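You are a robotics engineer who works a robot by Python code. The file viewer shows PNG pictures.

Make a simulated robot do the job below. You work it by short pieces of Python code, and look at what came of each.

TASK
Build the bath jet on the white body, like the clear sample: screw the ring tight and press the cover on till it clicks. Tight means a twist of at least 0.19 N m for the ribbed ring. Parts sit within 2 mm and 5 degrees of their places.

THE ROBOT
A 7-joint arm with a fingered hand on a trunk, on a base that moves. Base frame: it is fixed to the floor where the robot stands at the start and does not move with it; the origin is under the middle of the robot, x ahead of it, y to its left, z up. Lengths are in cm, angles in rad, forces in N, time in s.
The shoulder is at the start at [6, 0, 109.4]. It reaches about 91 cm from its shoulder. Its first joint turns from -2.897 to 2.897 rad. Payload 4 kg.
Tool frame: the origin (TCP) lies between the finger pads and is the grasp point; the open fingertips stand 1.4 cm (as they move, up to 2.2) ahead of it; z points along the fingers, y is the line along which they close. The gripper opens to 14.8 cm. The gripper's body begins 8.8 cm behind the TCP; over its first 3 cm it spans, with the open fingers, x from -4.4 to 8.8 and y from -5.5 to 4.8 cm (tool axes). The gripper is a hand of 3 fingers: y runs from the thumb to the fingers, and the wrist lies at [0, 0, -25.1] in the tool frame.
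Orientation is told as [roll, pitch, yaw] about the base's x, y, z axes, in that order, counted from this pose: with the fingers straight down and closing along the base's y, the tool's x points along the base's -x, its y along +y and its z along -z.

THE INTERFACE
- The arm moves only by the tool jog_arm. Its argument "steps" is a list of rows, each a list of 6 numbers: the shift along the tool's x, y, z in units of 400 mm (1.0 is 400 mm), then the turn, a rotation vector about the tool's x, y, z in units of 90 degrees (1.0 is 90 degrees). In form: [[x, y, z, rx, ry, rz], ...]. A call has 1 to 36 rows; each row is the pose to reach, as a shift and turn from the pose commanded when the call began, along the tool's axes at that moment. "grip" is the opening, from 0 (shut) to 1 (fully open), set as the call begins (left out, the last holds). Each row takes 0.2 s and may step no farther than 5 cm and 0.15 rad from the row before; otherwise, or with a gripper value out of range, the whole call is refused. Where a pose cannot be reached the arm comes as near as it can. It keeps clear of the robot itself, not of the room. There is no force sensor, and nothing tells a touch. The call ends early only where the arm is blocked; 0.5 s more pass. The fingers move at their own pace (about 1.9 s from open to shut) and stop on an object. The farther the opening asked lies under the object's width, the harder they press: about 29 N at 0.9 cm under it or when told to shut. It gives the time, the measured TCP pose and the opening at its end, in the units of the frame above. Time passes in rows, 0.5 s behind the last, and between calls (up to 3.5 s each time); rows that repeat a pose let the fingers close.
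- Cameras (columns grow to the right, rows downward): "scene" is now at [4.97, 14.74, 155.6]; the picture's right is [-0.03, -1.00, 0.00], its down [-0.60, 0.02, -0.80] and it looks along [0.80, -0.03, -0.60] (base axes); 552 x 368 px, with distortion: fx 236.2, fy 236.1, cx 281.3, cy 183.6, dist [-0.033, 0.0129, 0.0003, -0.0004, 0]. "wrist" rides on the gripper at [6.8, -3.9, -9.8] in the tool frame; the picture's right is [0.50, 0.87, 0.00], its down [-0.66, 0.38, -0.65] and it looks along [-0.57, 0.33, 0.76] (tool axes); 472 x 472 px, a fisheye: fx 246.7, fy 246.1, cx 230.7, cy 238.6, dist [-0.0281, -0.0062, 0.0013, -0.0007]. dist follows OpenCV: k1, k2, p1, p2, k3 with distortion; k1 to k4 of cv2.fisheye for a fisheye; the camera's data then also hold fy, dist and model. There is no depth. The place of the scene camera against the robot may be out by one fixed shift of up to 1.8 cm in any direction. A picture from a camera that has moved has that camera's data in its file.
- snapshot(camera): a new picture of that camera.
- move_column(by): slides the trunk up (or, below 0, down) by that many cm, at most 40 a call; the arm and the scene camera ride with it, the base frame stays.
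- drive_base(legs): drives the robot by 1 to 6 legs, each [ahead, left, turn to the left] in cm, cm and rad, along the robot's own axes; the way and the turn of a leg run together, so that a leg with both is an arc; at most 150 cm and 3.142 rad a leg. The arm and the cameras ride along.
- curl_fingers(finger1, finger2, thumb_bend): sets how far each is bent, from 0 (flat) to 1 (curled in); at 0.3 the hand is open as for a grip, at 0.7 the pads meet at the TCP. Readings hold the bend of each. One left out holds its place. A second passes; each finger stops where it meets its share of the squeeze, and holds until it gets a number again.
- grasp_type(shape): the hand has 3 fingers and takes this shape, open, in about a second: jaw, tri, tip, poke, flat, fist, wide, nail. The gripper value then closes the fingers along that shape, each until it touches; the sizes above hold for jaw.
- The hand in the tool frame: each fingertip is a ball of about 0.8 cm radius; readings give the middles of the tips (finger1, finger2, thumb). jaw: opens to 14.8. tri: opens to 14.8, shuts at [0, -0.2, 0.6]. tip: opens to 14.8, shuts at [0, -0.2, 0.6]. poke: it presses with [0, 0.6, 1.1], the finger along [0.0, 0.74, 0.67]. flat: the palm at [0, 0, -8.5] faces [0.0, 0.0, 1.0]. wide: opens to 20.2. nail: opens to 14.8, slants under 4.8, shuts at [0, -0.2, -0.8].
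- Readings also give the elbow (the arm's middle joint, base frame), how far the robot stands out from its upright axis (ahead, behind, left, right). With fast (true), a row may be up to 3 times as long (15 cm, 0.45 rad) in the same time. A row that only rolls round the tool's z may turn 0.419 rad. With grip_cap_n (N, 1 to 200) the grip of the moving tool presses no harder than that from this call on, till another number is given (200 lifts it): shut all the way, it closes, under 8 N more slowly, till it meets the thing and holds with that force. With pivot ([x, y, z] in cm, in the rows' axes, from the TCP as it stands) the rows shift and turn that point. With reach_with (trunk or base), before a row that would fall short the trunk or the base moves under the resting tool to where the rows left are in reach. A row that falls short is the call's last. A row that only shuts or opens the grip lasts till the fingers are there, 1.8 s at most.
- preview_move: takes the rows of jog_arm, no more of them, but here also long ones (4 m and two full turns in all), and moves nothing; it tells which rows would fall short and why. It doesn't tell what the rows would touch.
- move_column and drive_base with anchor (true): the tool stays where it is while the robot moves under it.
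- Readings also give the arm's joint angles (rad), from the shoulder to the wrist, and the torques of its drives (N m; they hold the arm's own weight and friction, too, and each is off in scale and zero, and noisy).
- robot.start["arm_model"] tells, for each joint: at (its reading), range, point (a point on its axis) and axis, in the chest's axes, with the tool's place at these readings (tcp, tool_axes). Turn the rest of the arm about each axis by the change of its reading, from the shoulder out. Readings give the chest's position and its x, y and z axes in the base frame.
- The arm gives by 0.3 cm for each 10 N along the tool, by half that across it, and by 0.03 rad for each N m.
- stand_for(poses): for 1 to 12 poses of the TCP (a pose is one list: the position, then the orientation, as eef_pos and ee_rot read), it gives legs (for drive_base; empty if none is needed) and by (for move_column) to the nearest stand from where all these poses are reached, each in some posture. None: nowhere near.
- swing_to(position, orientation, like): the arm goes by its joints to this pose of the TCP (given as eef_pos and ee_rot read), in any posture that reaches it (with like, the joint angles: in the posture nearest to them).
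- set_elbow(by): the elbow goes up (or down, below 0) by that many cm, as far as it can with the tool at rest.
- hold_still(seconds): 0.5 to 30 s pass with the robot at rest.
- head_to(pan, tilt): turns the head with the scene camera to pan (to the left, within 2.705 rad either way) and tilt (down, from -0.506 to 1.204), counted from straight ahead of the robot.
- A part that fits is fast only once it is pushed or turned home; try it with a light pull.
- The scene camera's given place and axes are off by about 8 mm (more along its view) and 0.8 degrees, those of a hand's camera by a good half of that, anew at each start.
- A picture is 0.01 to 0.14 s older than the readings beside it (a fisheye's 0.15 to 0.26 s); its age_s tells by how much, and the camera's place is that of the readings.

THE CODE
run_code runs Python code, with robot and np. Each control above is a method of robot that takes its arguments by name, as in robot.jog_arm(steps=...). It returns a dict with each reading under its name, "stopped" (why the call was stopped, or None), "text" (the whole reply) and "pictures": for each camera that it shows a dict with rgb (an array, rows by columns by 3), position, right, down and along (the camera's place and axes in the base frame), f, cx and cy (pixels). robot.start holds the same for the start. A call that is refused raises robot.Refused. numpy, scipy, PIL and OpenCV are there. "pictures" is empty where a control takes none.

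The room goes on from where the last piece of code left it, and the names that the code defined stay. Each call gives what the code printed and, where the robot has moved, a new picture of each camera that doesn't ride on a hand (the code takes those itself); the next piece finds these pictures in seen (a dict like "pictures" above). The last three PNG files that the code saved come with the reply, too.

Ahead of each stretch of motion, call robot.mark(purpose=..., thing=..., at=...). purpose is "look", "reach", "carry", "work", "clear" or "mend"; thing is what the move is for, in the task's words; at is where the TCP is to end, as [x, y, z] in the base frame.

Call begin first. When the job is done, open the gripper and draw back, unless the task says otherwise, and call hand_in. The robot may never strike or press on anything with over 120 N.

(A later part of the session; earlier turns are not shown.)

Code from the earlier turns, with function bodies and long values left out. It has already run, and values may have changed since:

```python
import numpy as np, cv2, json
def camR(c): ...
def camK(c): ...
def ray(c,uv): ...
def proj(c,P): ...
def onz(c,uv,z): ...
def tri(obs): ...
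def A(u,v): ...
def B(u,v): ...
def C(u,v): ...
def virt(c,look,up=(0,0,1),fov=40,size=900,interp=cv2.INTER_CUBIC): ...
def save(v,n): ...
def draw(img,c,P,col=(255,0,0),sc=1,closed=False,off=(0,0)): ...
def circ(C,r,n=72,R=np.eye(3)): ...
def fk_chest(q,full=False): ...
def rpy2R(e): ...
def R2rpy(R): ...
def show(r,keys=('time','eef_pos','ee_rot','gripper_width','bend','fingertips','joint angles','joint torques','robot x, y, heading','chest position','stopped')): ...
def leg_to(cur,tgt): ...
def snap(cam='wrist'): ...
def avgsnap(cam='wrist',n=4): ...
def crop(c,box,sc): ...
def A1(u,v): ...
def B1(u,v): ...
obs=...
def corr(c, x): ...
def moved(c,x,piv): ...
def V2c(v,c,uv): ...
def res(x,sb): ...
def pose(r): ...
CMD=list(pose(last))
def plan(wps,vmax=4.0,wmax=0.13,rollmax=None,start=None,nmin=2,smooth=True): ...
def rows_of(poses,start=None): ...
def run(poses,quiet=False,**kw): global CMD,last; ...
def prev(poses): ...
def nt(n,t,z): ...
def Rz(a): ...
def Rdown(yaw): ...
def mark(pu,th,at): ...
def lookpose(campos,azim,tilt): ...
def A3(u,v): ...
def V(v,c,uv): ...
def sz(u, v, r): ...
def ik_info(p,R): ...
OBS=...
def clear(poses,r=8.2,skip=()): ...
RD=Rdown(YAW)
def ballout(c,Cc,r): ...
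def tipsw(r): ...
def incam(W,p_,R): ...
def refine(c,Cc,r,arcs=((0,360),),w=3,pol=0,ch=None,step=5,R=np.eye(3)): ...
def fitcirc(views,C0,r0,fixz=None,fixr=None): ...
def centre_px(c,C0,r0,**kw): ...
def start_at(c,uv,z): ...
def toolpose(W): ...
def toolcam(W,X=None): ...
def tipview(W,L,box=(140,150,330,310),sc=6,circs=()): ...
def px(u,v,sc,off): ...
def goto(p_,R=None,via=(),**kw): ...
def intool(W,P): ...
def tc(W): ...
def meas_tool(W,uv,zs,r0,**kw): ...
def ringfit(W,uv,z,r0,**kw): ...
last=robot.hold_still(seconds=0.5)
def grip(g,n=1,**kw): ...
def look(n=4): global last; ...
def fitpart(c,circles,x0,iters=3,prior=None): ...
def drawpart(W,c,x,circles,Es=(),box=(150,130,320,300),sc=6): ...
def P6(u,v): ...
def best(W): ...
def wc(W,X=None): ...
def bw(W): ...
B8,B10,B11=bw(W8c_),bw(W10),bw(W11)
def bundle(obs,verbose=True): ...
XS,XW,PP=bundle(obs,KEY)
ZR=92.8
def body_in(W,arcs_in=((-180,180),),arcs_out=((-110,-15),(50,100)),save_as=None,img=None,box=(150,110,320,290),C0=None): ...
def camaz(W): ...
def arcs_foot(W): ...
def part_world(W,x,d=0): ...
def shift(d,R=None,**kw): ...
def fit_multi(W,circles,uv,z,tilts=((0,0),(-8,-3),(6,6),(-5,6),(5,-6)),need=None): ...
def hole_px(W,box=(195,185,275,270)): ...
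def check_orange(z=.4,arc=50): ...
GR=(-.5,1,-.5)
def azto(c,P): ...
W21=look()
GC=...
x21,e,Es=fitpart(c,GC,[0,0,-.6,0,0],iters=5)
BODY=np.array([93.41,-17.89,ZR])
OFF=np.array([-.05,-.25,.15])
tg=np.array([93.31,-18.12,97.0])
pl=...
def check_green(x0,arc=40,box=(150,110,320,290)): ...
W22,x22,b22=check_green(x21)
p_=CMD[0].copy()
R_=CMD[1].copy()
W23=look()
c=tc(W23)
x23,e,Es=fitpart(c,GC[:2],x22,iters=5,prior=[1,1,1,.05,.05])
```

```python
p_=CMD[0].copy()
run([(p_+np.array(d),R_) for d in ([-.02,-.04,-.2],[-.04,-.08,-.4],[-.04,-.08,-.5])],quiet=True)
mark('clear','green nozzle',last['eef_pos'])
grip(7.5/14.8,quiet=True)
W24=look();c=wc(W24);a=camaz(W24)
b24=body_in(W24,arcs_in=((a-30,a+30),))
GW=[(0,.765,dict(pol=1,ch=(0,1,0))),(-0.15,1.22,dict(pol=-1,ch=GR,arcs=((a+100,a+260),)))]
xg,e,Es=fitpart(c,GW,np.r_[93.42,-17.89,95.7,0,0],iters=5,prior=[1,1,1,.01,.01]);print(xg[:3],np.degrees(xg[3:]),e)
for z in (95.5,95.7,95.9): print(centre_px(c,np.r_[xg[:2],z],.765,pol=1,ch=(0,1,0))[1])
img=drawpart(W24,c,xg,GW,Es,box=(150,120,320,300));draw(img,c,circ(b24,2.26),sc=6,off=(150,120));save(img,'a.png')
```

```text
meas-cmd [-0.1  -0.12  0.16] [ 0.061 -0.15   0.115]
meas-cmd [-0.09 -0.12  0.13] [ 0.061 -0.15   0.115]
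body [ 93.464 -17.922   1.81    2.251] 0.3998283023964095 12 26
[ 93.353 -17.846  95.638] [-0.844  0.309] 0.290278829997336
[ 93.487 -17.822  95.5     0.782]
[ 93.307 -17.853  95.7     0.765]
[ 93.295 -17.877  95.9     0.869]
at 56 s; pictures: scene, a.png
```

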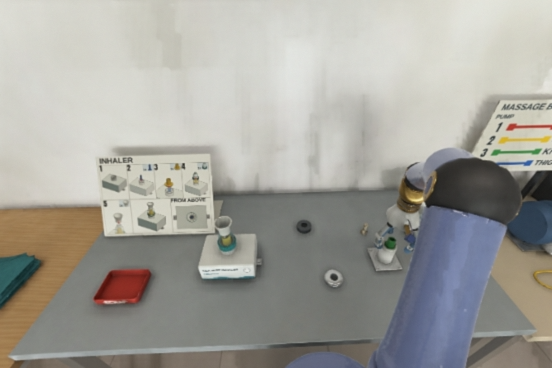

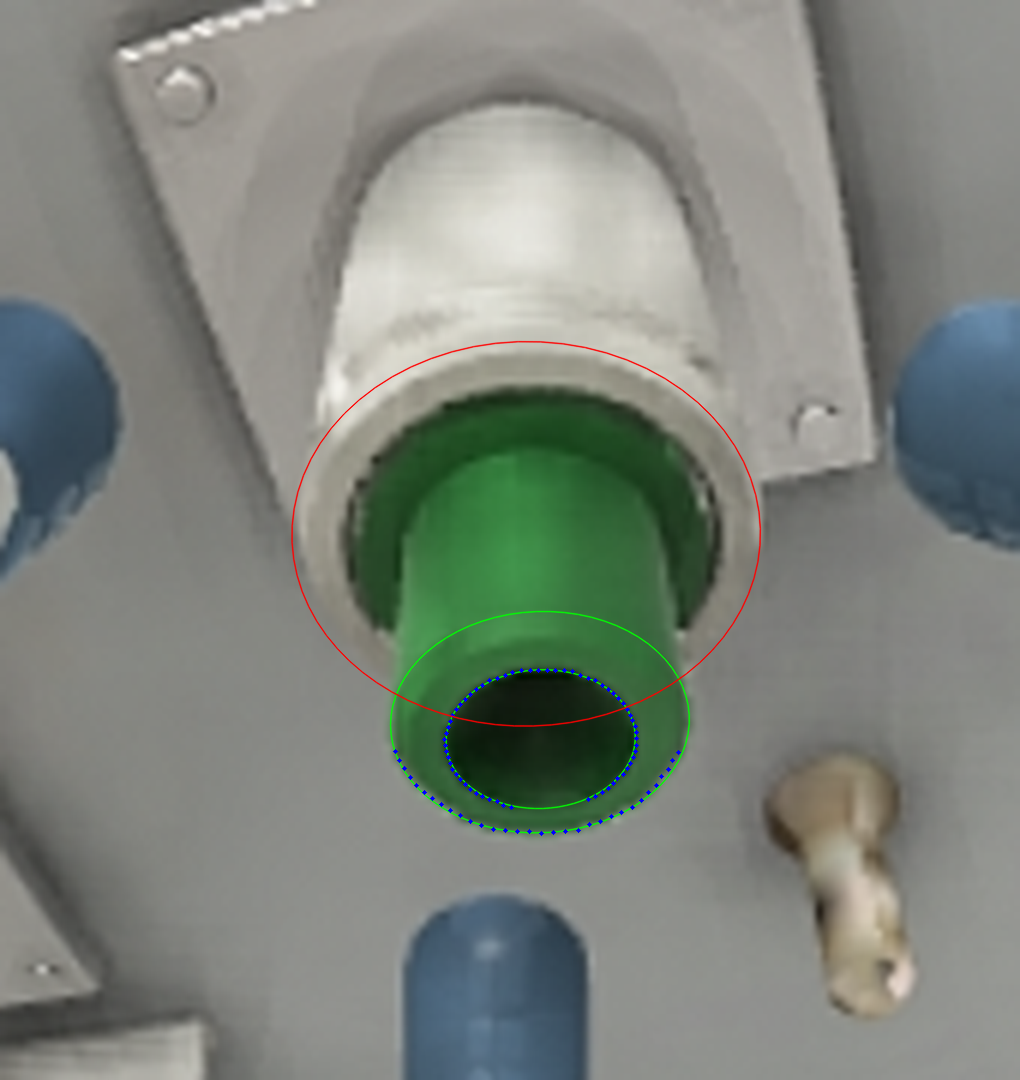

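```python
YR=1.05;RR=Rdown(YR)
RG0=np.r_[PP['ring'][:2],86.75]
OBS['body']=(BODY[:2],2.5,95.8)
OFF=np.array([-.05,-.25,.2])
pl=plan([(CMD[0]+[0,0,3.8],RD),(np.array([95,-7,99.5]),Rdown(0.1)),(np.array([97.8,8,96.]),Rdown(0.85)),(np.r_[RG0[:2],92]-OFF,RR)],vmax=3.8)
print(len(pl));clear(pl[3:],r=6.5);prev(pl)
mark('reach','ribbed ring',[RG0[0],RG0[1],86.75])
run(pl,grip=8/14.8)
W25=look();save(crop(W25,(0,0,472,472),2),'a.png')
v=virt(wc(W25),RG0-[0,0,.8],fov=32);save(v,'b.png')
```

```text
15
{'sample': np.float64(14.5), 'body': np.float64(1.5), 'brass': np.float64(7.8), 'inhaler': np.float64(21.7), 'box0': np.float64(29.2), 'box1': np.float64(26.9), 'box2': np.float64(25.0), 'box3': np.float64(25.0), 'box4': np.float64(20.7), 'box5': np.float64(16.9), 'table': np.float64(4.8)}
every row is in reach
fingertips at the last pose, as now bent (base frame): [[94.3, 9.8, 91.3], [98.2, 16.6, 91.3], [102.2, 9.8, 91.3]]
time 60.3
eef_pos [98.28, 12.09, 91.95]
ee_rot [-0.003, 0.004, 1.05]
gripper_width 7.98
bend [0.49, 0.48, 0.48]
fingertips [[4.09, 2.43, 0.56], [-4.18, 2.44, 0.53], [-0.01, -4.78, 0.61]]
joint angles [0.145, 0.972, 0.386, 1.026, -0.344, 1.201, -2.019]
joint torques [0.16, -23.47, 1.66, -4.16, -0.01, 0.08, 0.08]
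chest position [37.62, -15.5, 109.34]
meas-cmd [-0.08 -0.05  0.15] [-0.284 -0.035  0.   ]
at 61 s; pictures: scene, a.png, b.png
```

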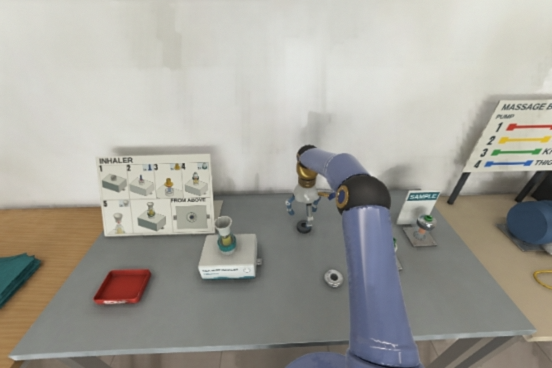

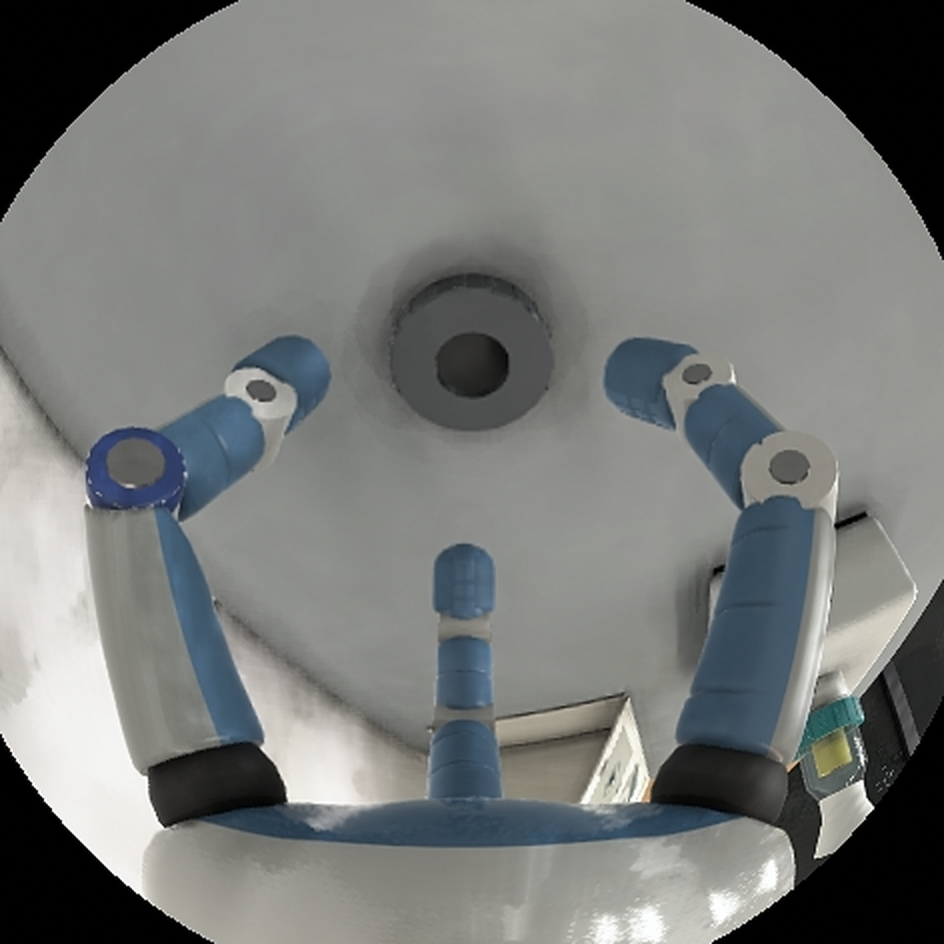

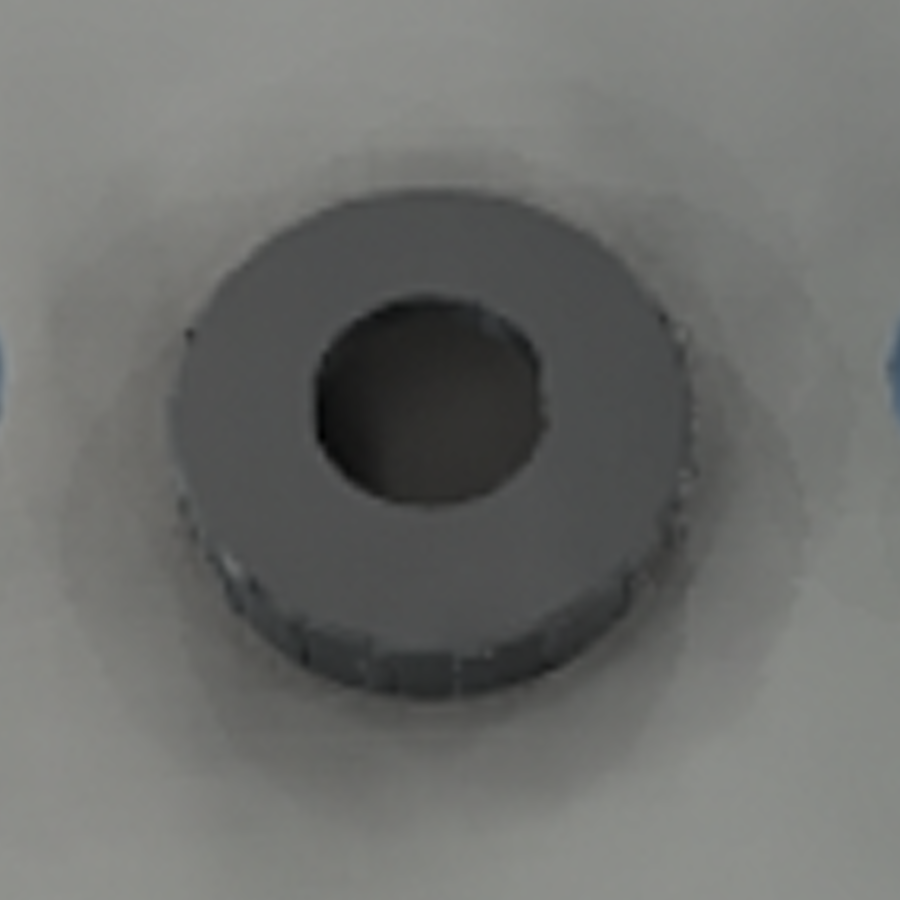

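```python
c=wc(W25);a=azto(c,RG0)
for z in (86.4,86.7,87.0):
    u,xh,e,Eh=centre_px(c,onz(c,C(472,365),z),1.28,pol=1);u,xn,e2,E=centre_px(c,xh[:3],2.88,pol=1,arcs=((a+100,a+260),));print('hole',xh,round(e,2),'outer',xn,round(e2,2))
for z in (85.0,85.3):
    u,xf,e,E=centre_px(c,np.r_[xh[:2],z],2.88,pol=1,arcs=((a-55,a+55),));print('bottom',xf,e)
B25=bw(W25);obs['ring'].append((B25,centre_px(c,onz(c,C(472,365),86.7),1.28,pol=1)[0]))
print(tri([(corr(B25,XW),obs['ring'][-1][1]),(corr(B10,XW),obs['ring'][-2][1])]))
XS2,XW2,PP2=bundle(obs,('ring','body','cover','screwFL'))
print(best(W25)[0])
```

```text
hole [98.096 12.298 86.4    1.303] 0.35 outer [98.113 12.214 86.4    2.887] 0.22
hole [98.1   12.139 86.7    1.277] 0.34 outer [98.119 12.061 86.7    2.825] 0.22
hole [98.104 11.98  87.     1.252] 0.34 outer [98.123 11.905 87.     2.767] 0.23
bottom [98.11  12.155 85.     2.853] 0.13478792227665506
bottom [98.113 12.01  85.3    2.801] 0.13503473868725463
(array([98.267, 12.249, 86.181]), [array([-2.4, -2.1]), array([ 1.2, -0.5])])
cost 67.1 wrist [-0.065 -0.129 -0.131] [-0.455 -0.193 -0.5  ] sd [0.063 0.097 0.143] [0.156 0.136 0.152]
tips [[-2.2, 2.2], [-0.2, -1.6], [0.7, 1.8]]
per picture [[0.03, 0.01, -0.19], [-0.04, -0.06, 0.04], [-0.01, 0.07, -0.02], [0.01, -0.09, -0.05], [0.03, -0.03, -0.03], [-0.02, -0.05, -0.01], [-0.04, 0.23, -0.03], [-0.05, -0.01, 0.11], [0.01, 0.01, 0.01], [0.23, 0.08, -0.08], [0.01, 0.04, -0.01]]
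ring [98.072 12.053 86.553] [0.08  0.11  0.215]
cover [80.088 -2.927 86.236] [0.092 0.087 0.184]
body [ 93.259 -17.849  92.867] [0.097 0.07  0.179]
screwFL [ 88.649 -15.941  85.952] [0.092 0.074 0.184]
[98.232 12.065 91.973]
at 61 s; pictures: none, as the robot has not moved
```

```python
XW1=XW.copy();XW=(XW1+XW2)/2;ZR=92.82;BODY=np.array([93.35,-17.87,ZR]);PP['body']=BODY.copy()
c=wc(W25);u,xh,e,Eh=centre_px(c,onz(c,C(472,365),86.7),1.28,pol=1);u,xn,e2,E=centre_px(c,xh[:3],2.84,pol=1,arcs=((a+100,a+260),));print(xh,xn)
OFF=best(W25)[0]-CMD[0];print(OFF)
OFF=OFF+[0.05,0.05,-.05]
goto([(xh[0]+xn[0])/2,(xh[1]+xn[1])/2,86.8],vmax=1.6,grip=7.2/14.8,quiet=True)
W26=look();show(last,('gripper_width','fingertips'));print(best(W26)[0])
RC=[(0,1.28,dict(pol=1)),(0,2.83,dict(pol=1,arcs=((70,135),(165,230)))),(1.55,2.83,dict(pol=1,arcs=((-60,0),),w=3))]
c=tc(W26)
x26,e,Es=fitpart(c,RC,np.r_[intool(W26,[98.1,12.1,86.7]),0,0],iters=5);print(x26[:3],np.degrees(x26[3:]),e,[len(E) for E in Es]);print(part_world(W26,x26))
BX=(130,120,340,310)
img=drawpart(W26,c,x26,RC,Es,box=BX,sc=5)
for t_ in np.array(last['fingertips']): draw(img,c,ballout(c,t_,.8),sc=5,off=BX[:2])
save(img,'a.png')
```

```text
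[98.076 12.095 86.7    1.284] [98.094 12.02  86.7    2.839]
[-0.128 -0.075  0.173]
meas-cmd [-0.113  0.088  0.173] [-0.284 -0.035  0.   ]
gripper_width 7.15
fingertips [[3.83, 2.26, 0.43], [-3.8, 2.2, 0.63], [-0.02, -4.34, 0.66]]
[98.1   12.03  86.935]
[0.037 0.093 0.134] [1.13  0.961] 0.8776171942974618 [70, 24, 12]
[98.001 12.044 86.801]
at 63 s; pictures: scene, a.png
```

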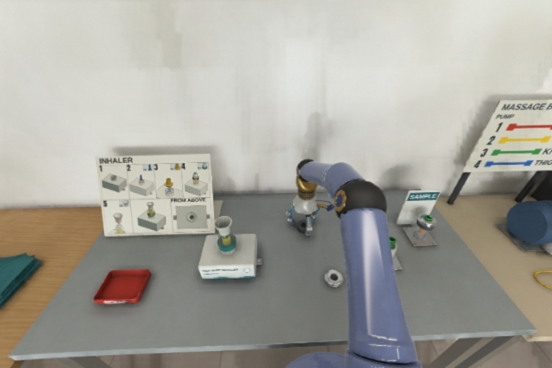

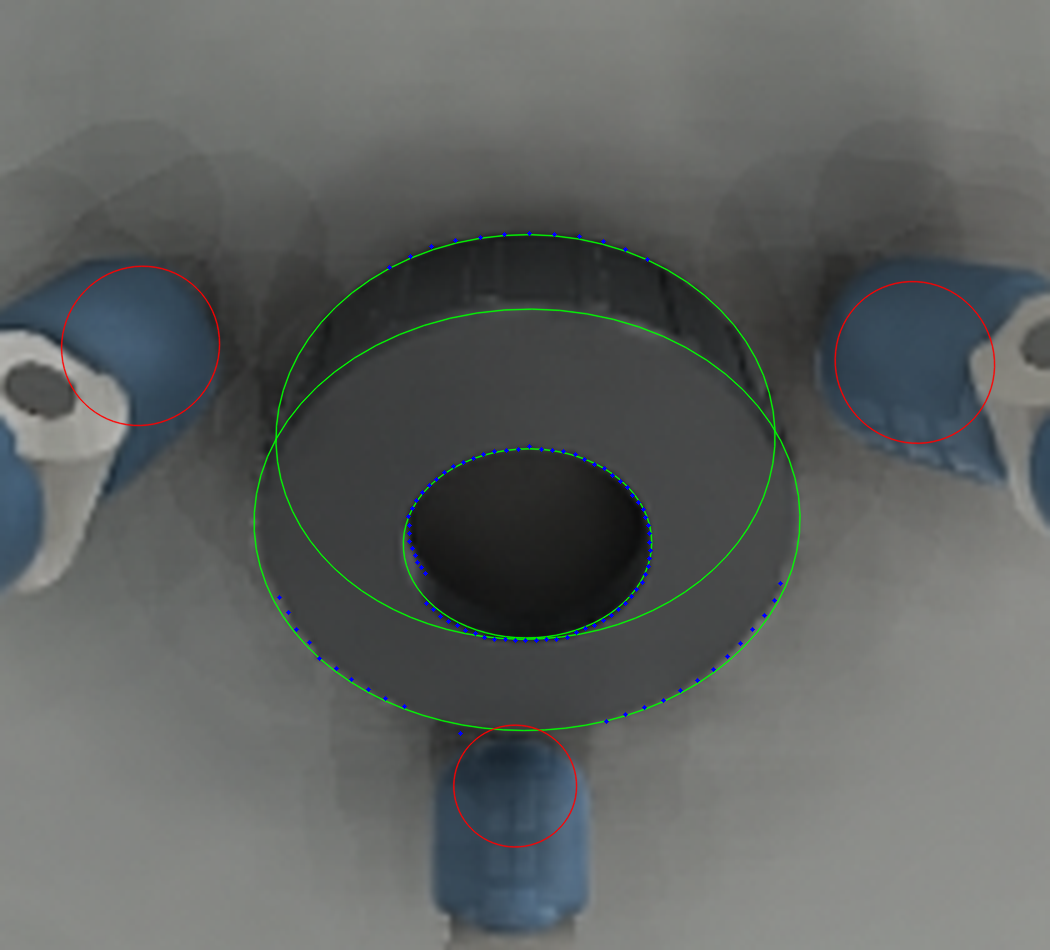

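```python
p_=CMD[0].copy();R_=CMD[1].copy()
run([(p_+np.array([-.03,0,-.22]),R_)],quiet=True)
grip(0,grip_cap_n=14,quiet=True)
W27=look();show(last,('gripper_width','fingertips','joint torques'));print(best(W27)[0])
RC=[(0,1.28,dict(pol=1,arcs=((-150,90),),w=2)),(0,2.83,dict(pol=1,arcs=((60,130),(170,240)))),(1.6,2.83,dict(pol=1,arcs=((-60,0),),w=3))]
c=tc(W27)
x27,e,Es=fitpart(c,RC,[0,.1,-.1,0,0],iters=6);print(x27[:3],np.degrees(x27[3:]),e,[len(E) for E in Es]);print(part_world(W27,x27))
img=drawpart(W27,c,x27,RC,Es,box=BX,sc=5);save(img,'a.png')
```

```text
meas-cmd [-0.183 -0.132  0.273] [-0.284 -0.035  0.   ]
meas-cmd [-0.173 -0.132  0.243] [-0.284 -0.035  0.   ]
gripper_width 5.31
fingertips [[2.97, 1.73, 0.46], [-2.95, 1.69, 0.48], [0.05, -3.21, 0.48]]
joint torques [-0.06, -23.62, 1.7, -3.65, -0.05, 0.02, 0.05]
[97.998 11.964 86.756]
[-0.089  0.188 -0.032] [1.073 1.022] 0.5676902041398681 [47, 27, 12]
[97.879 12.135 86.788]
at 65 s; pictures: scene, a.png
```

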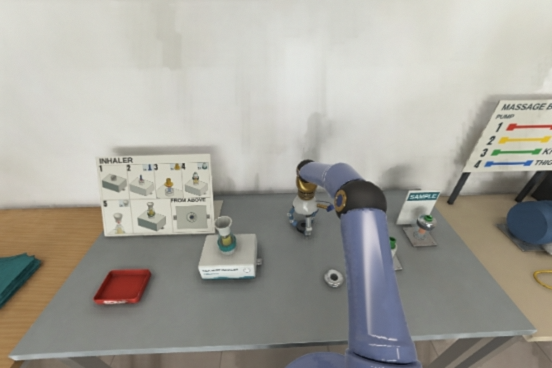

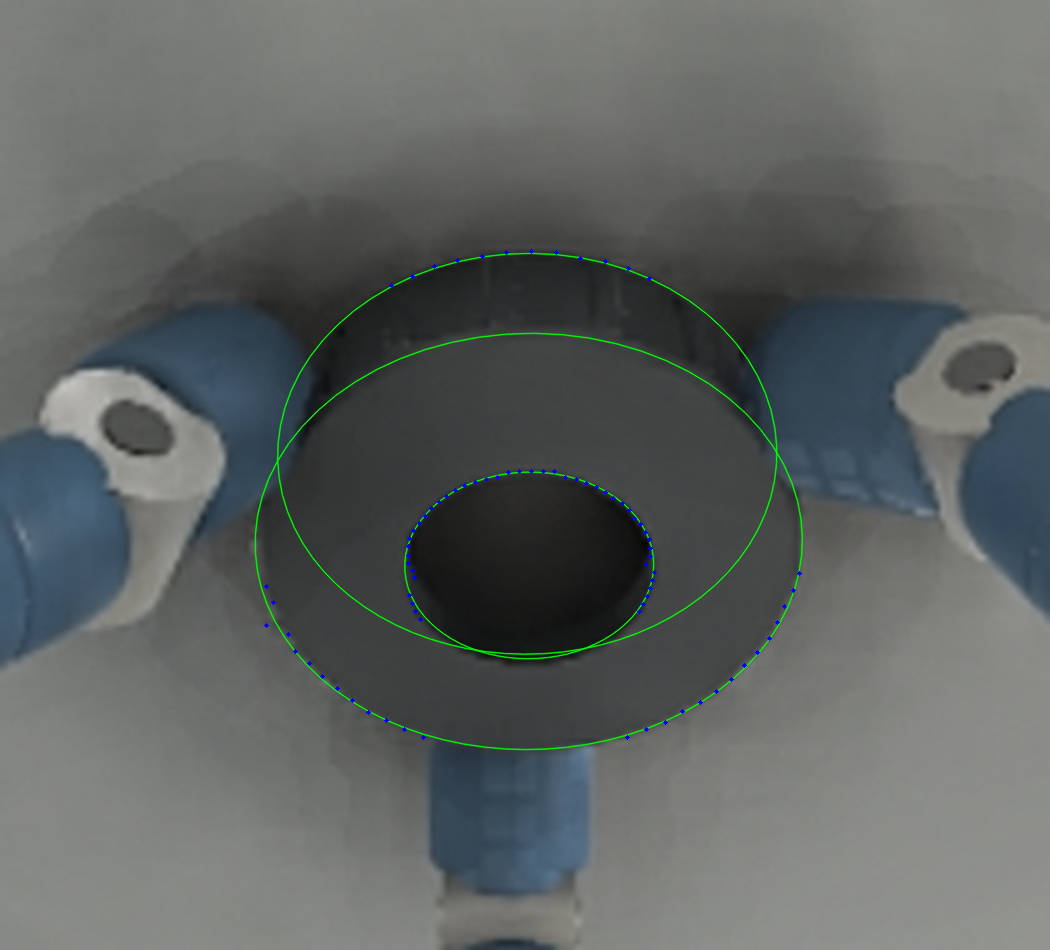

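```python
OFF=np.array([-.08,-.15,.15])
po=RR@np.array([-.03,.14,0])
tg=np.array([BODY[0]-po[0],BODY[1]-po[1],98.3])
pl=plan([(CMD[0]+[0,0,3.5],RR),(np.array([96.5,2,97.5]),RR),(np.array([94.2,-12,99.8]),RR),(tg-OFF,RR)],vmax=3.6)
print(len(pl),tg);clear(pl,r=4)
mark('carry','ribbed ring',[tg[0],tg[1],94])
run(pl)
W28=look();show(last,('gripper_width','fingertips'));c=tc(W28)
save(crop(W28,(130,100,340,310),5),'a.png')
```

```text
13 [ 93.457 -17.966  98.3  ]
{'sample': np.float64(11.4), 'body': np.float64(0.9), 'brass': np.float64(8.7), 'inhaler': np.float64(22.9), 'box0': np.float64(30.3), 'box1': np.float64(28.3), 'box2': np.float64(26.6), 'box3': np.float64(25.8), 'box4': np.float64(21.6), 'box5': np.float64(17.8), 'table': np.float64(0.9)}
time 68.0
eef_pos [93.53, -17.78, 98.14]
ee_rot [-0.003, 0.002, 1.05]
gripper_width 5.31
bend [0.56, 0.56, 0.56]
fingertips [[2.97, 1.73, 0.46], [-2.91, 1.72, 0.46], [0.05, -3.21, 0.48]]
joint angles [0.764, 0.581, 0.4, 1.539, -0.25, 1.07, -2.531]
joint torques [-0.58, -18.48, 1.39, -3.81, -0.14, -0.05, 0.12]
chest position [37.62, -15.51, 109.34]
meas-cmd [-0.007  0.036 -0.01 ] [-0.185 -0.092  0.   ]
gripper_width 5.31
fingertips [[2.97, 1.73, 0.46], [-2.91, 1.72, 0.46], [0.05, -3.21, 0.48]]
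at 69 s; pictures: scene, a.png
```

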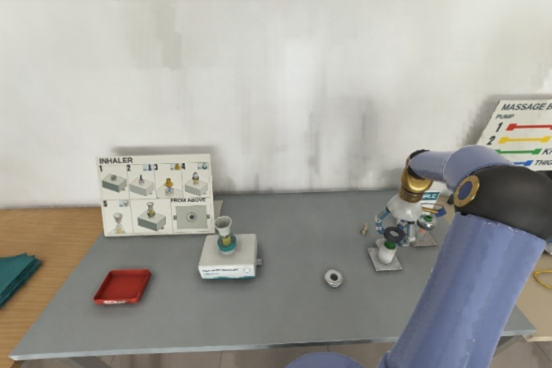

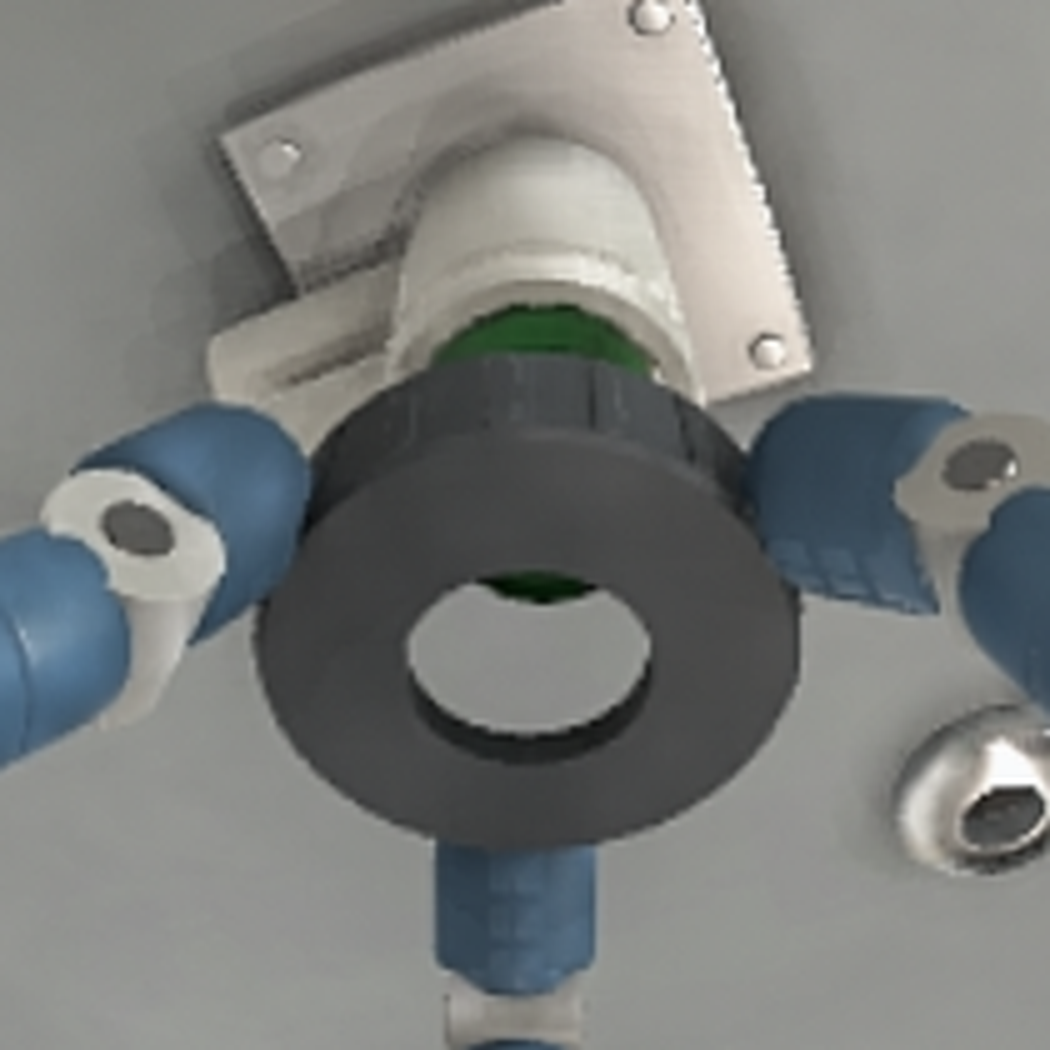

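```python
B28=bw(W28)
def P5(u,v): return px(u,v,5,(130,100))
obs['screwBR']=[o_ for o_ in obs['screwBR']]+[(B28,P5(279,157))]
obs['screwFR'].append((B28,P5(650,15)));obs['screwFL'].append((B28,P5(768,351)))
obs['plateBR'].append((B28,P5(220,134)));obs['plateFL'].append((B28,P5(812,368)))
c=corr(B28,XW);u,x_,e,E=centre_px(c,onz(c,P5(1003,815),86.3),1.27,pol=1,w=2);print(x_,e);obs['cover'].append((B28,u))
XS2,XW3,PP2=bundle(obs,('ring','body','cover','screwFL','screwFR','screwBL','screwBR','samp','signBL','plateFL'))
print('screw middle',np.mean([PP2[k] for k in ('screwFL','screwFR','screwBL','screwBR')],0))
RC=[(0,1.28,dict(pol=-1,arcs=((-115,-65),(5,55)),w=2)),(0,2.83,dict(pol=1,arcs=((60,130),(170,240)))),(1.6,2.83,dict(pol=1,arcs=((-62,2),),w=3)),(0.5,1.28,dict(pol=-1,arcs=((100,200),),w=2))]
for X in (XW1,XW,XW3):
    XWs=XW;XW=X;c=tc(W28)
    x28,e,Es=fitpart(c,RC,x27,iters=5);print('ring',x28[:3],np.degrees(x28[3:]),round(e,2),[len(E) for E in Es])
    a=camaz(W28);img=drawpart(W28,c,x28,RC,Es,box=(150,110,320,290));b28=body_in(W28,arcs_in=((a-45,a+45),),img=img)
    print('   ring-body',part_world(W28,x28)-b28,'tcp',best(W28)[0]);XW=XWs
save(img,'a.png')
```

```text
[80.195 -2.786 86.3    1.2  ] 0.20240051642687076
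cost 69.1 wrist [-0.035 -0.123 -0.185] [-0.425 -0.19  -0.503] sd [0.062 0.1   0.135] [0.145 0.124 0.149]
tips [[-3.0, 2.3], [-0.7, -1.7], [0.4, 1.9]]
per picture [[0.03, 0.02, -0.18], [-0.03, -0.03, 0.07], [-0.0, 0.07, -0.01], [0.01, -0.07, -0.04], [0.04, -0.03, -0.02], [-0.01, -0.02, -0.0], [-0.03, 0.23, -0.04], [0.01, -0.07, -0.01], [-0.04, 0.02, 0.12], [0.01, 0.01, 0.0], [0.24, 0.13, -0.05], [0.01, 0.05, -0.01]]
ring [98.031 12.058 86.592] [0.075 0.103 0.214]
cover [80.046 -2.902 86.297] [0.076 0.075 0.18 ]
body [ 93.221 -17.818  92.907] [0.079 0.062 0.179]
samp [108.007 -30.016  95.762] [0.138 0.102 0.194]
plateFL [ 87.559 -15.516  85.841] [0.069 0.062 0.185]
signBL [111.981 -22.159  85.336] [0.131 0.093 0.212]
screwBR [ 97.906 -19.805  86.068] [0.08  0.083 0.21 ]
screwFL [ 88.588 -15.91   86.037] [0.07  0.064 0.174]
screwFR [ 91.275 -22.547  86.107] [0.071 0.066 0.179]
screwBL [ 95.062 -13.248  86.212] [0.098 0.074 0.23 ]
screw middle [ 93.208 -17.877  86.106]
ring [-0.233  0.256  0.136] [ 0.124 -0.815] 1.0 [20, 28, 7, 20]
body [ 93.282 -18.003   1.759   2.26 ] 0.4814969151085774 18 0
   ring-body [0.183 0.52  5.263] tcp [ 93.571 -17.811  98.22 ]
ring [-0.148  0.22   0.054] [-0.021 -0.763] 1.0 [20, 28, 7, 20]
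body [ 93.598 -17.92    1.754   2.253] 1.022428599600425 17 8
   ring-body [-0.144  0.346  5.345] tcp [ 93.571 -17.811  98.22 ]
ring [-0.031  0.201 -0.051] [-0.219 -0.887] 0.93 [20, 28, 6, 20]
body [ 93.187 -17.712   1.789   2.227] 0.4600401253473104 18 26
   ring-body [0.225 0.028 5.45 ] tcp [ 93.571 -17.811  98.22 ]
at 69 s; pictures: a.png
```

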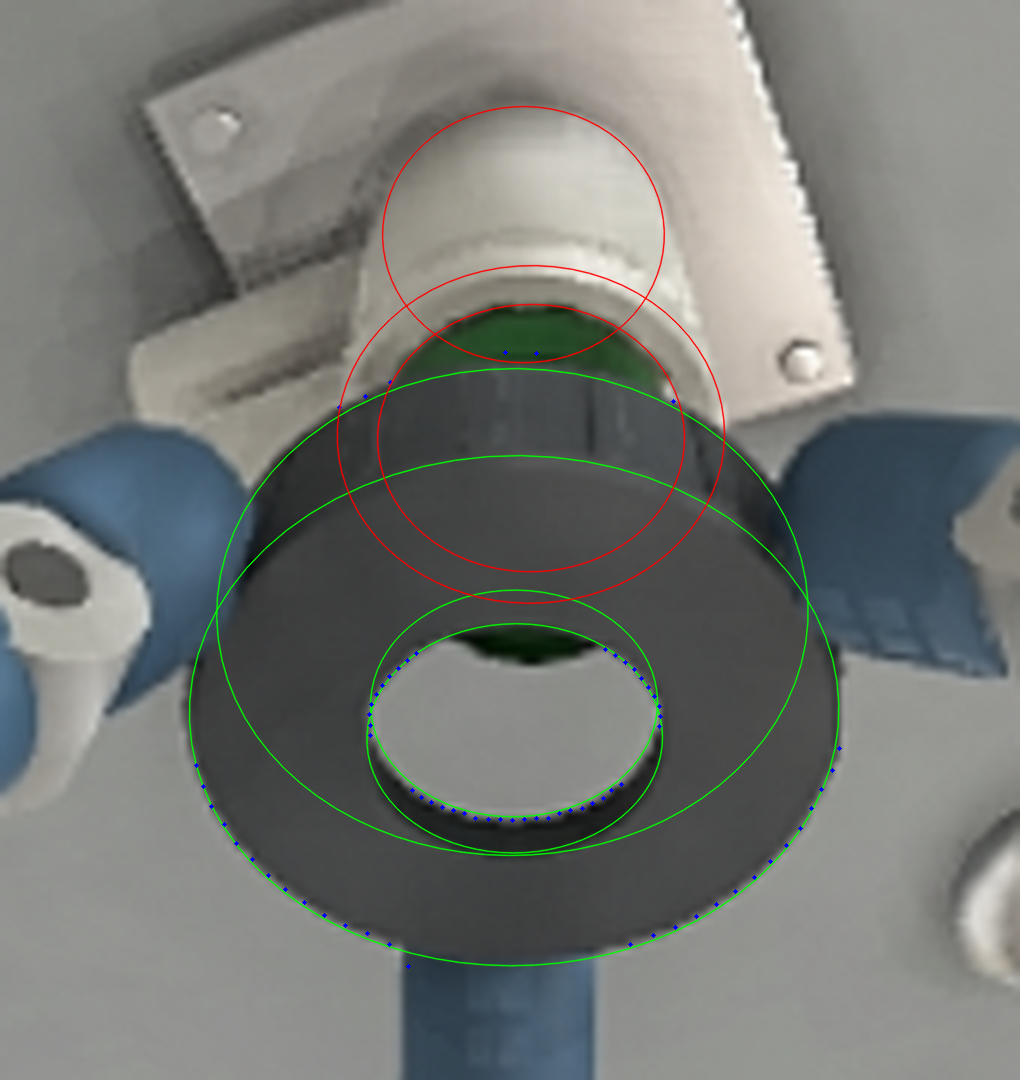

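```python
XW=XW3.copy();ZR=92.9;BODY=np.array([93.21,-17.83,ZR]);PP['body']=BODY.copy()
p_=CMD[0].copy();R_=CMD[1].copy()
run([(p_+np.array(d),R_) for d in ([-.1,-.03,-.3],[-.22,-.07,-.8],[-.23,-.08,-1.4],[-.23,-.08,-1.7])],quiet=True)
W29=look();c=tc(W29);cw=wc(W29);print(best(W29)[0])
img=drawpart(W29,c,x28,RC,[],box=(150,110,320,290));a=camaz(W29)
E=refine(cw,np.r_[BODY[:2],ZR-7.05],2.23,arcs=arcs_foot(W29),pol=-1,w=3);xf,e=fitcirc([(cw,E)],np.r_[BODY[:2],ZR-7.05],2.23,fixz=ZR-7.05,fixr=2.23);print('foot',xf,e)
print('ring',part_world(W29,x28))
draw(img,cw,circ(xf[:3],2.23),sc=6,off=(150,110));draw(img,cw,circ(np.r_[xf[:2],95.75],.765),sc=6,off=(150,110));draw(img,cw,circ(np.r_[xf[:2],95.6],1.22),sc=6,off=(150,110))
save(img,'a.png');save(crop(W29,(195,195,275,265),12),'b.png')
```

```text
meas-cmd [-0.117  0.016  0.14 ] [-0.284 -0.035  0.   ]
[ 93.169 -17.911  96.58 ]
foot [ 93.127 -17.697  85.85    2.23 ] 0.545040022742883
ring [ 93.01  -17.784  96.63 ]
at 70 s; pictures: scene, a.png, b.png
```

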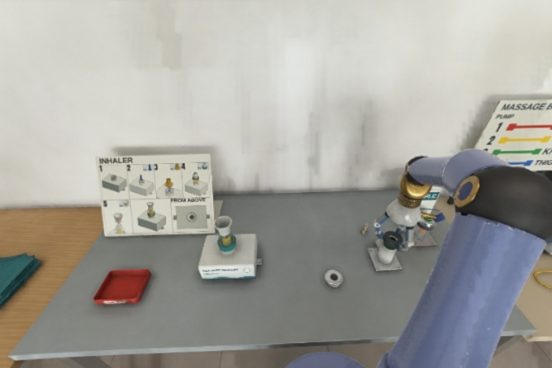

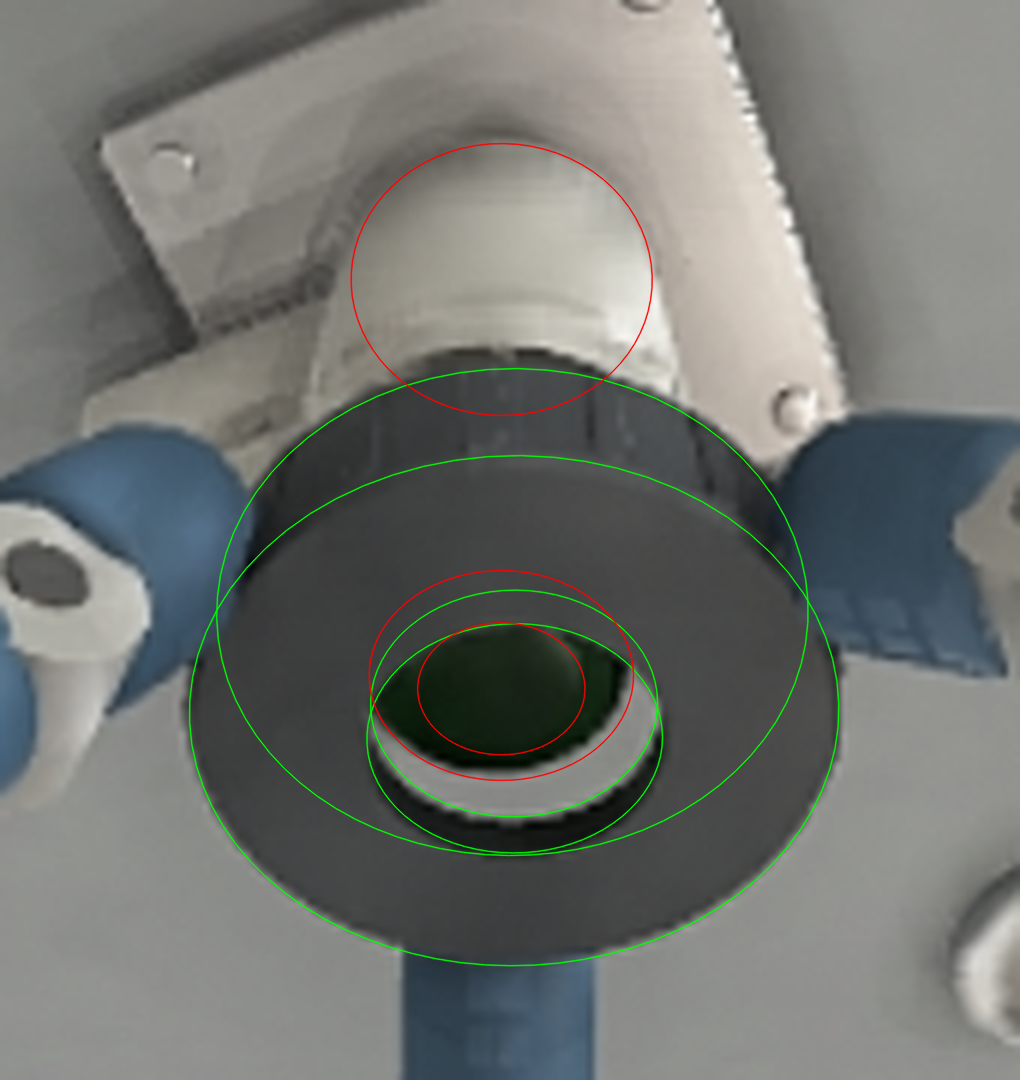

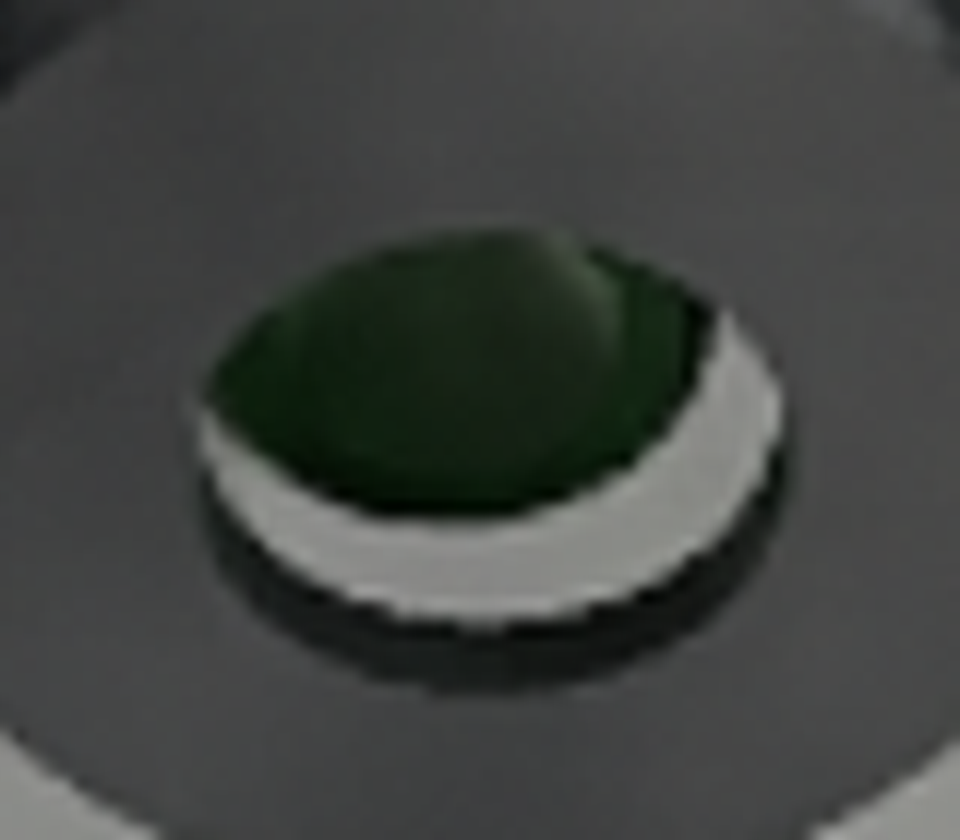

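```python
p_=CMD[0].copy()
run([(p_+np.array(d),R_) for d in ([.12,0,-.1],[.13,0,-.35],[.13,0,-.65],[.13,0,-1.0],[.13,0,-1.4],[.13,0,-1.7])],quiet=True)
W30=look();show(last,('gripper_width','fingertips','joint torques'));c=tc(W30);cw=wc(W30);print(best(W30)[0])
def foot(W,da=65):
    cw=wc(W);a=camaz(W);x=np.r_[BODY[:2],ZR-7.05]
    for i in range(2):
        E=refine(cw,x[:3],2.23,arcs=((a-da,a+da),),pol=-1,w=3);x,e=fitcirc([(cw,E)],x[:3],2.23,fixz=ZR-7.05,fixr=2.23)
    return x[:3]
RC2=[(0,2.83,dict(pol=1,arcs=((50,132),(168,250))))]
x30,e,Es=fitpart(c,RC2,x28,iters=4,prior=[1,1,1,.02,.02]);print('ring',x30[:3],np.degrees(x30[3:]),round(e,2))
xf=foot(W30);print(xf,part_world(W30,x30))
img=drawpart(W30,c,x28,RC,Es,box=(150,110,320,290));save(img,'a.png')
```

```text
meas-cmd [-0.227 -0.084  0.11 ] [-0.284 -0.035  0.   ]
gripper_width 5.3
fingertips [[2.87, 1.72, 0.54], [-2.88, 1.61, 0.5], [0.05, -3.21, 0.48]]
joint torques [0.28, -18.43, 1.63, -3.88, -0.06, 0.0, 0.06]
[ 93.253 -18.01   94.917]
ring [ 0.134  0.078 -0.124] [-0.736 -2.115] 0.22
[ 93.083 -17.752  85.85 ] [ 93.118 -18.087  95.042]
at 72 s; pictures: scene, a.png
```

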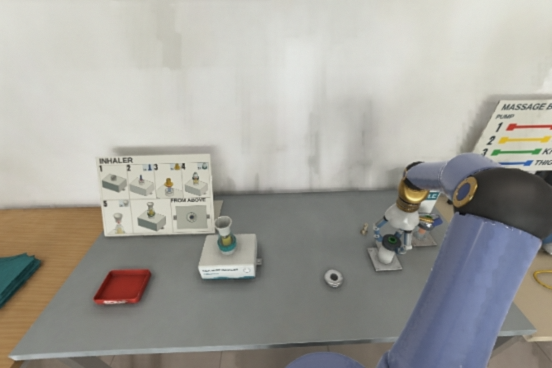

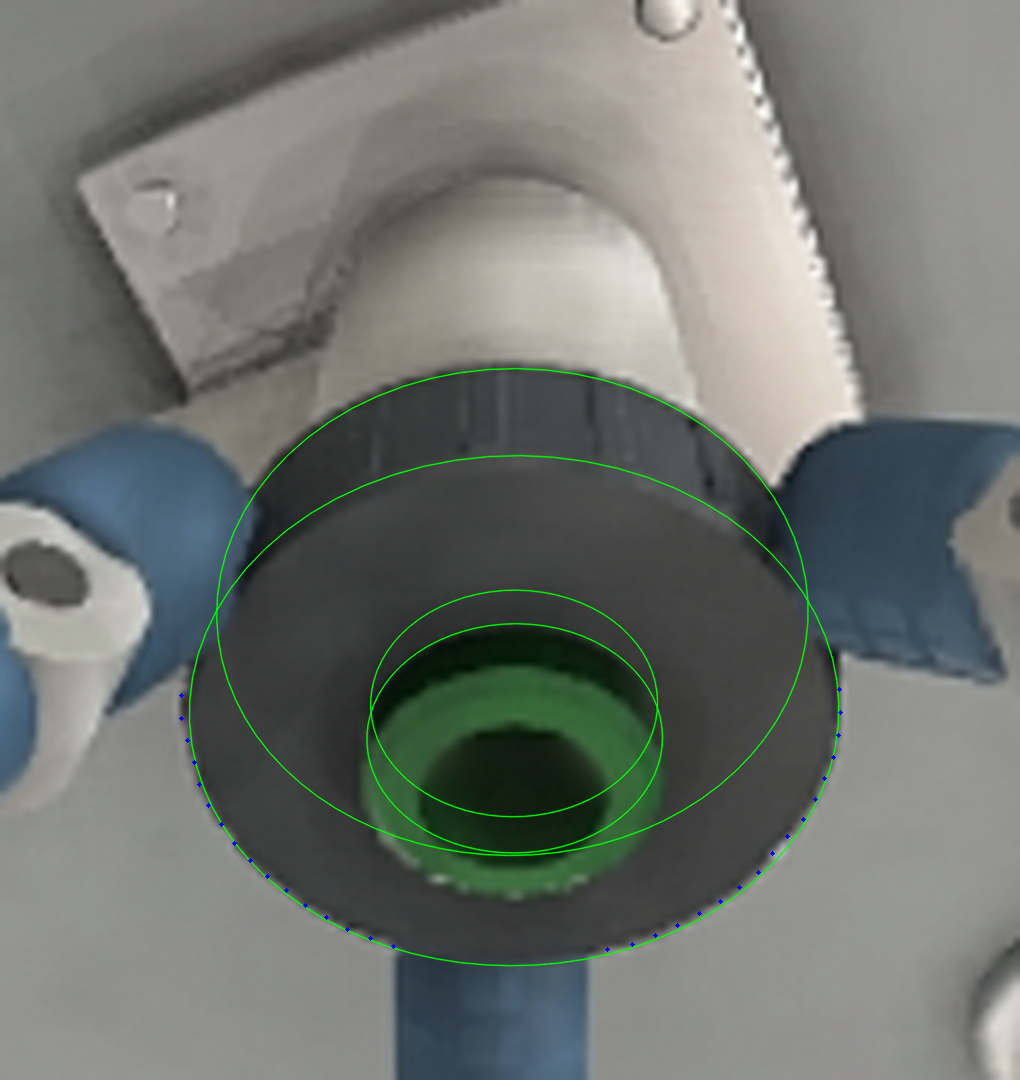

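```python
def ringstate(W,xr,sv='a.png',gz=None):
    """green top and ring top in the tool frame"""
    c=tc(W)
    x,e,Es=fitpart(c,RC2,xr,iters=3,prior=[.15,.15,.1,.01,.01])
    p_,R=best(W);g0=intool(W,np.r_[BODY[:2],95.75]);g0[:2]=x28[:2]
    bestg=None
    for dz in (-.3,0,.3):
        u,xg,eg,E=centre_px(c,g0+[0,0,dz],.765,pol=1,ch=(0,1,0),w=4)
        sc_=eg+abs(xg[3]-.765)*3+(len(E)<50)
        if bestg is None or sc_<bestg[0]: bestg=(sc_,u,xg,E)
    sc_,u,xg,E=bestg
    d=ray(c,u);h=np.array([-.866,.5,0]);t=((x28[:3]-c['position'])@h)/(d@h);G_=c['position']+t*d
    print('ring',x[:3].round(2),np.degrees(x[3:]).round(1),'green top',G_.round(2),'r',xg[3].round(2),'q',round(sc_,2),'| neck over ring',round(x28[2]-G_[2],2),'tcp',p_.round(2),'cmd z',CMD[0][2].round(2),'yaw',W['L']['ee_rot'],'j7',W['L']['joint angles'][6],'tq',W['L']['joint torques'])
    if sv:
        img=drawpart(W,c,x28,RC[1:3],Es+[E],box=(150,130,320,310));save(img,sv)
    return G_
ringstate(W30,x28,None)
mark('carry','ribbed ring',[93.3,-17.95,94.0])
p_=CMD[0].copy()
run([(p_+np.array(d),R_) for d in ([0,.07,-.15],[0,.1,-.35],[0,.1,-.55],[0,.1,-.75],[0,.1,-.95])],quiet=True)
W31=look();ringstate(W31,x28);show(last,('gripper_width','fingertips'))
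```

```text
ring [ 0.1   0.1  -0.12] [-0.4 -1.6] green top [-0.04  0.19 -0.77] r 0.76 q 0.31 | neck over ring 0.72 tcp [ 93.25 -18.01  94.92] cmd z 94.75 yaw [-0.003, 0.004, 1.05] j7 -2.517 tq [0.28, -18.43, 1.63, -3.88, -0.06, 0.0, 0.06]
meas-cmd [-0.047 -0.024  0.19 ] [-0.284 -0.035  0.   ]
ring [ 0.06  0.15 -0.1 ] [-0.6 -1.1] green top [-0.03  0.21 -1.54] r 0.77 q 0.24 | neck over ring 1.49 tcp [ 93.39 -17.87  93.95] cmd z 93.8 yaw [-0.003, 0.004, 1.05] j7 -2.512 tq [0.59, -17.55, 1.05, -3.24, -0.31, 0.06, 0.07]
gripper_width 5.28
fingertips [[2.87, 1.72, 0.54], [-2.92, 1.7, 0.52], [0.05, -3.21, 0.48]]
at 74 s; pictures: scene, a.png
```

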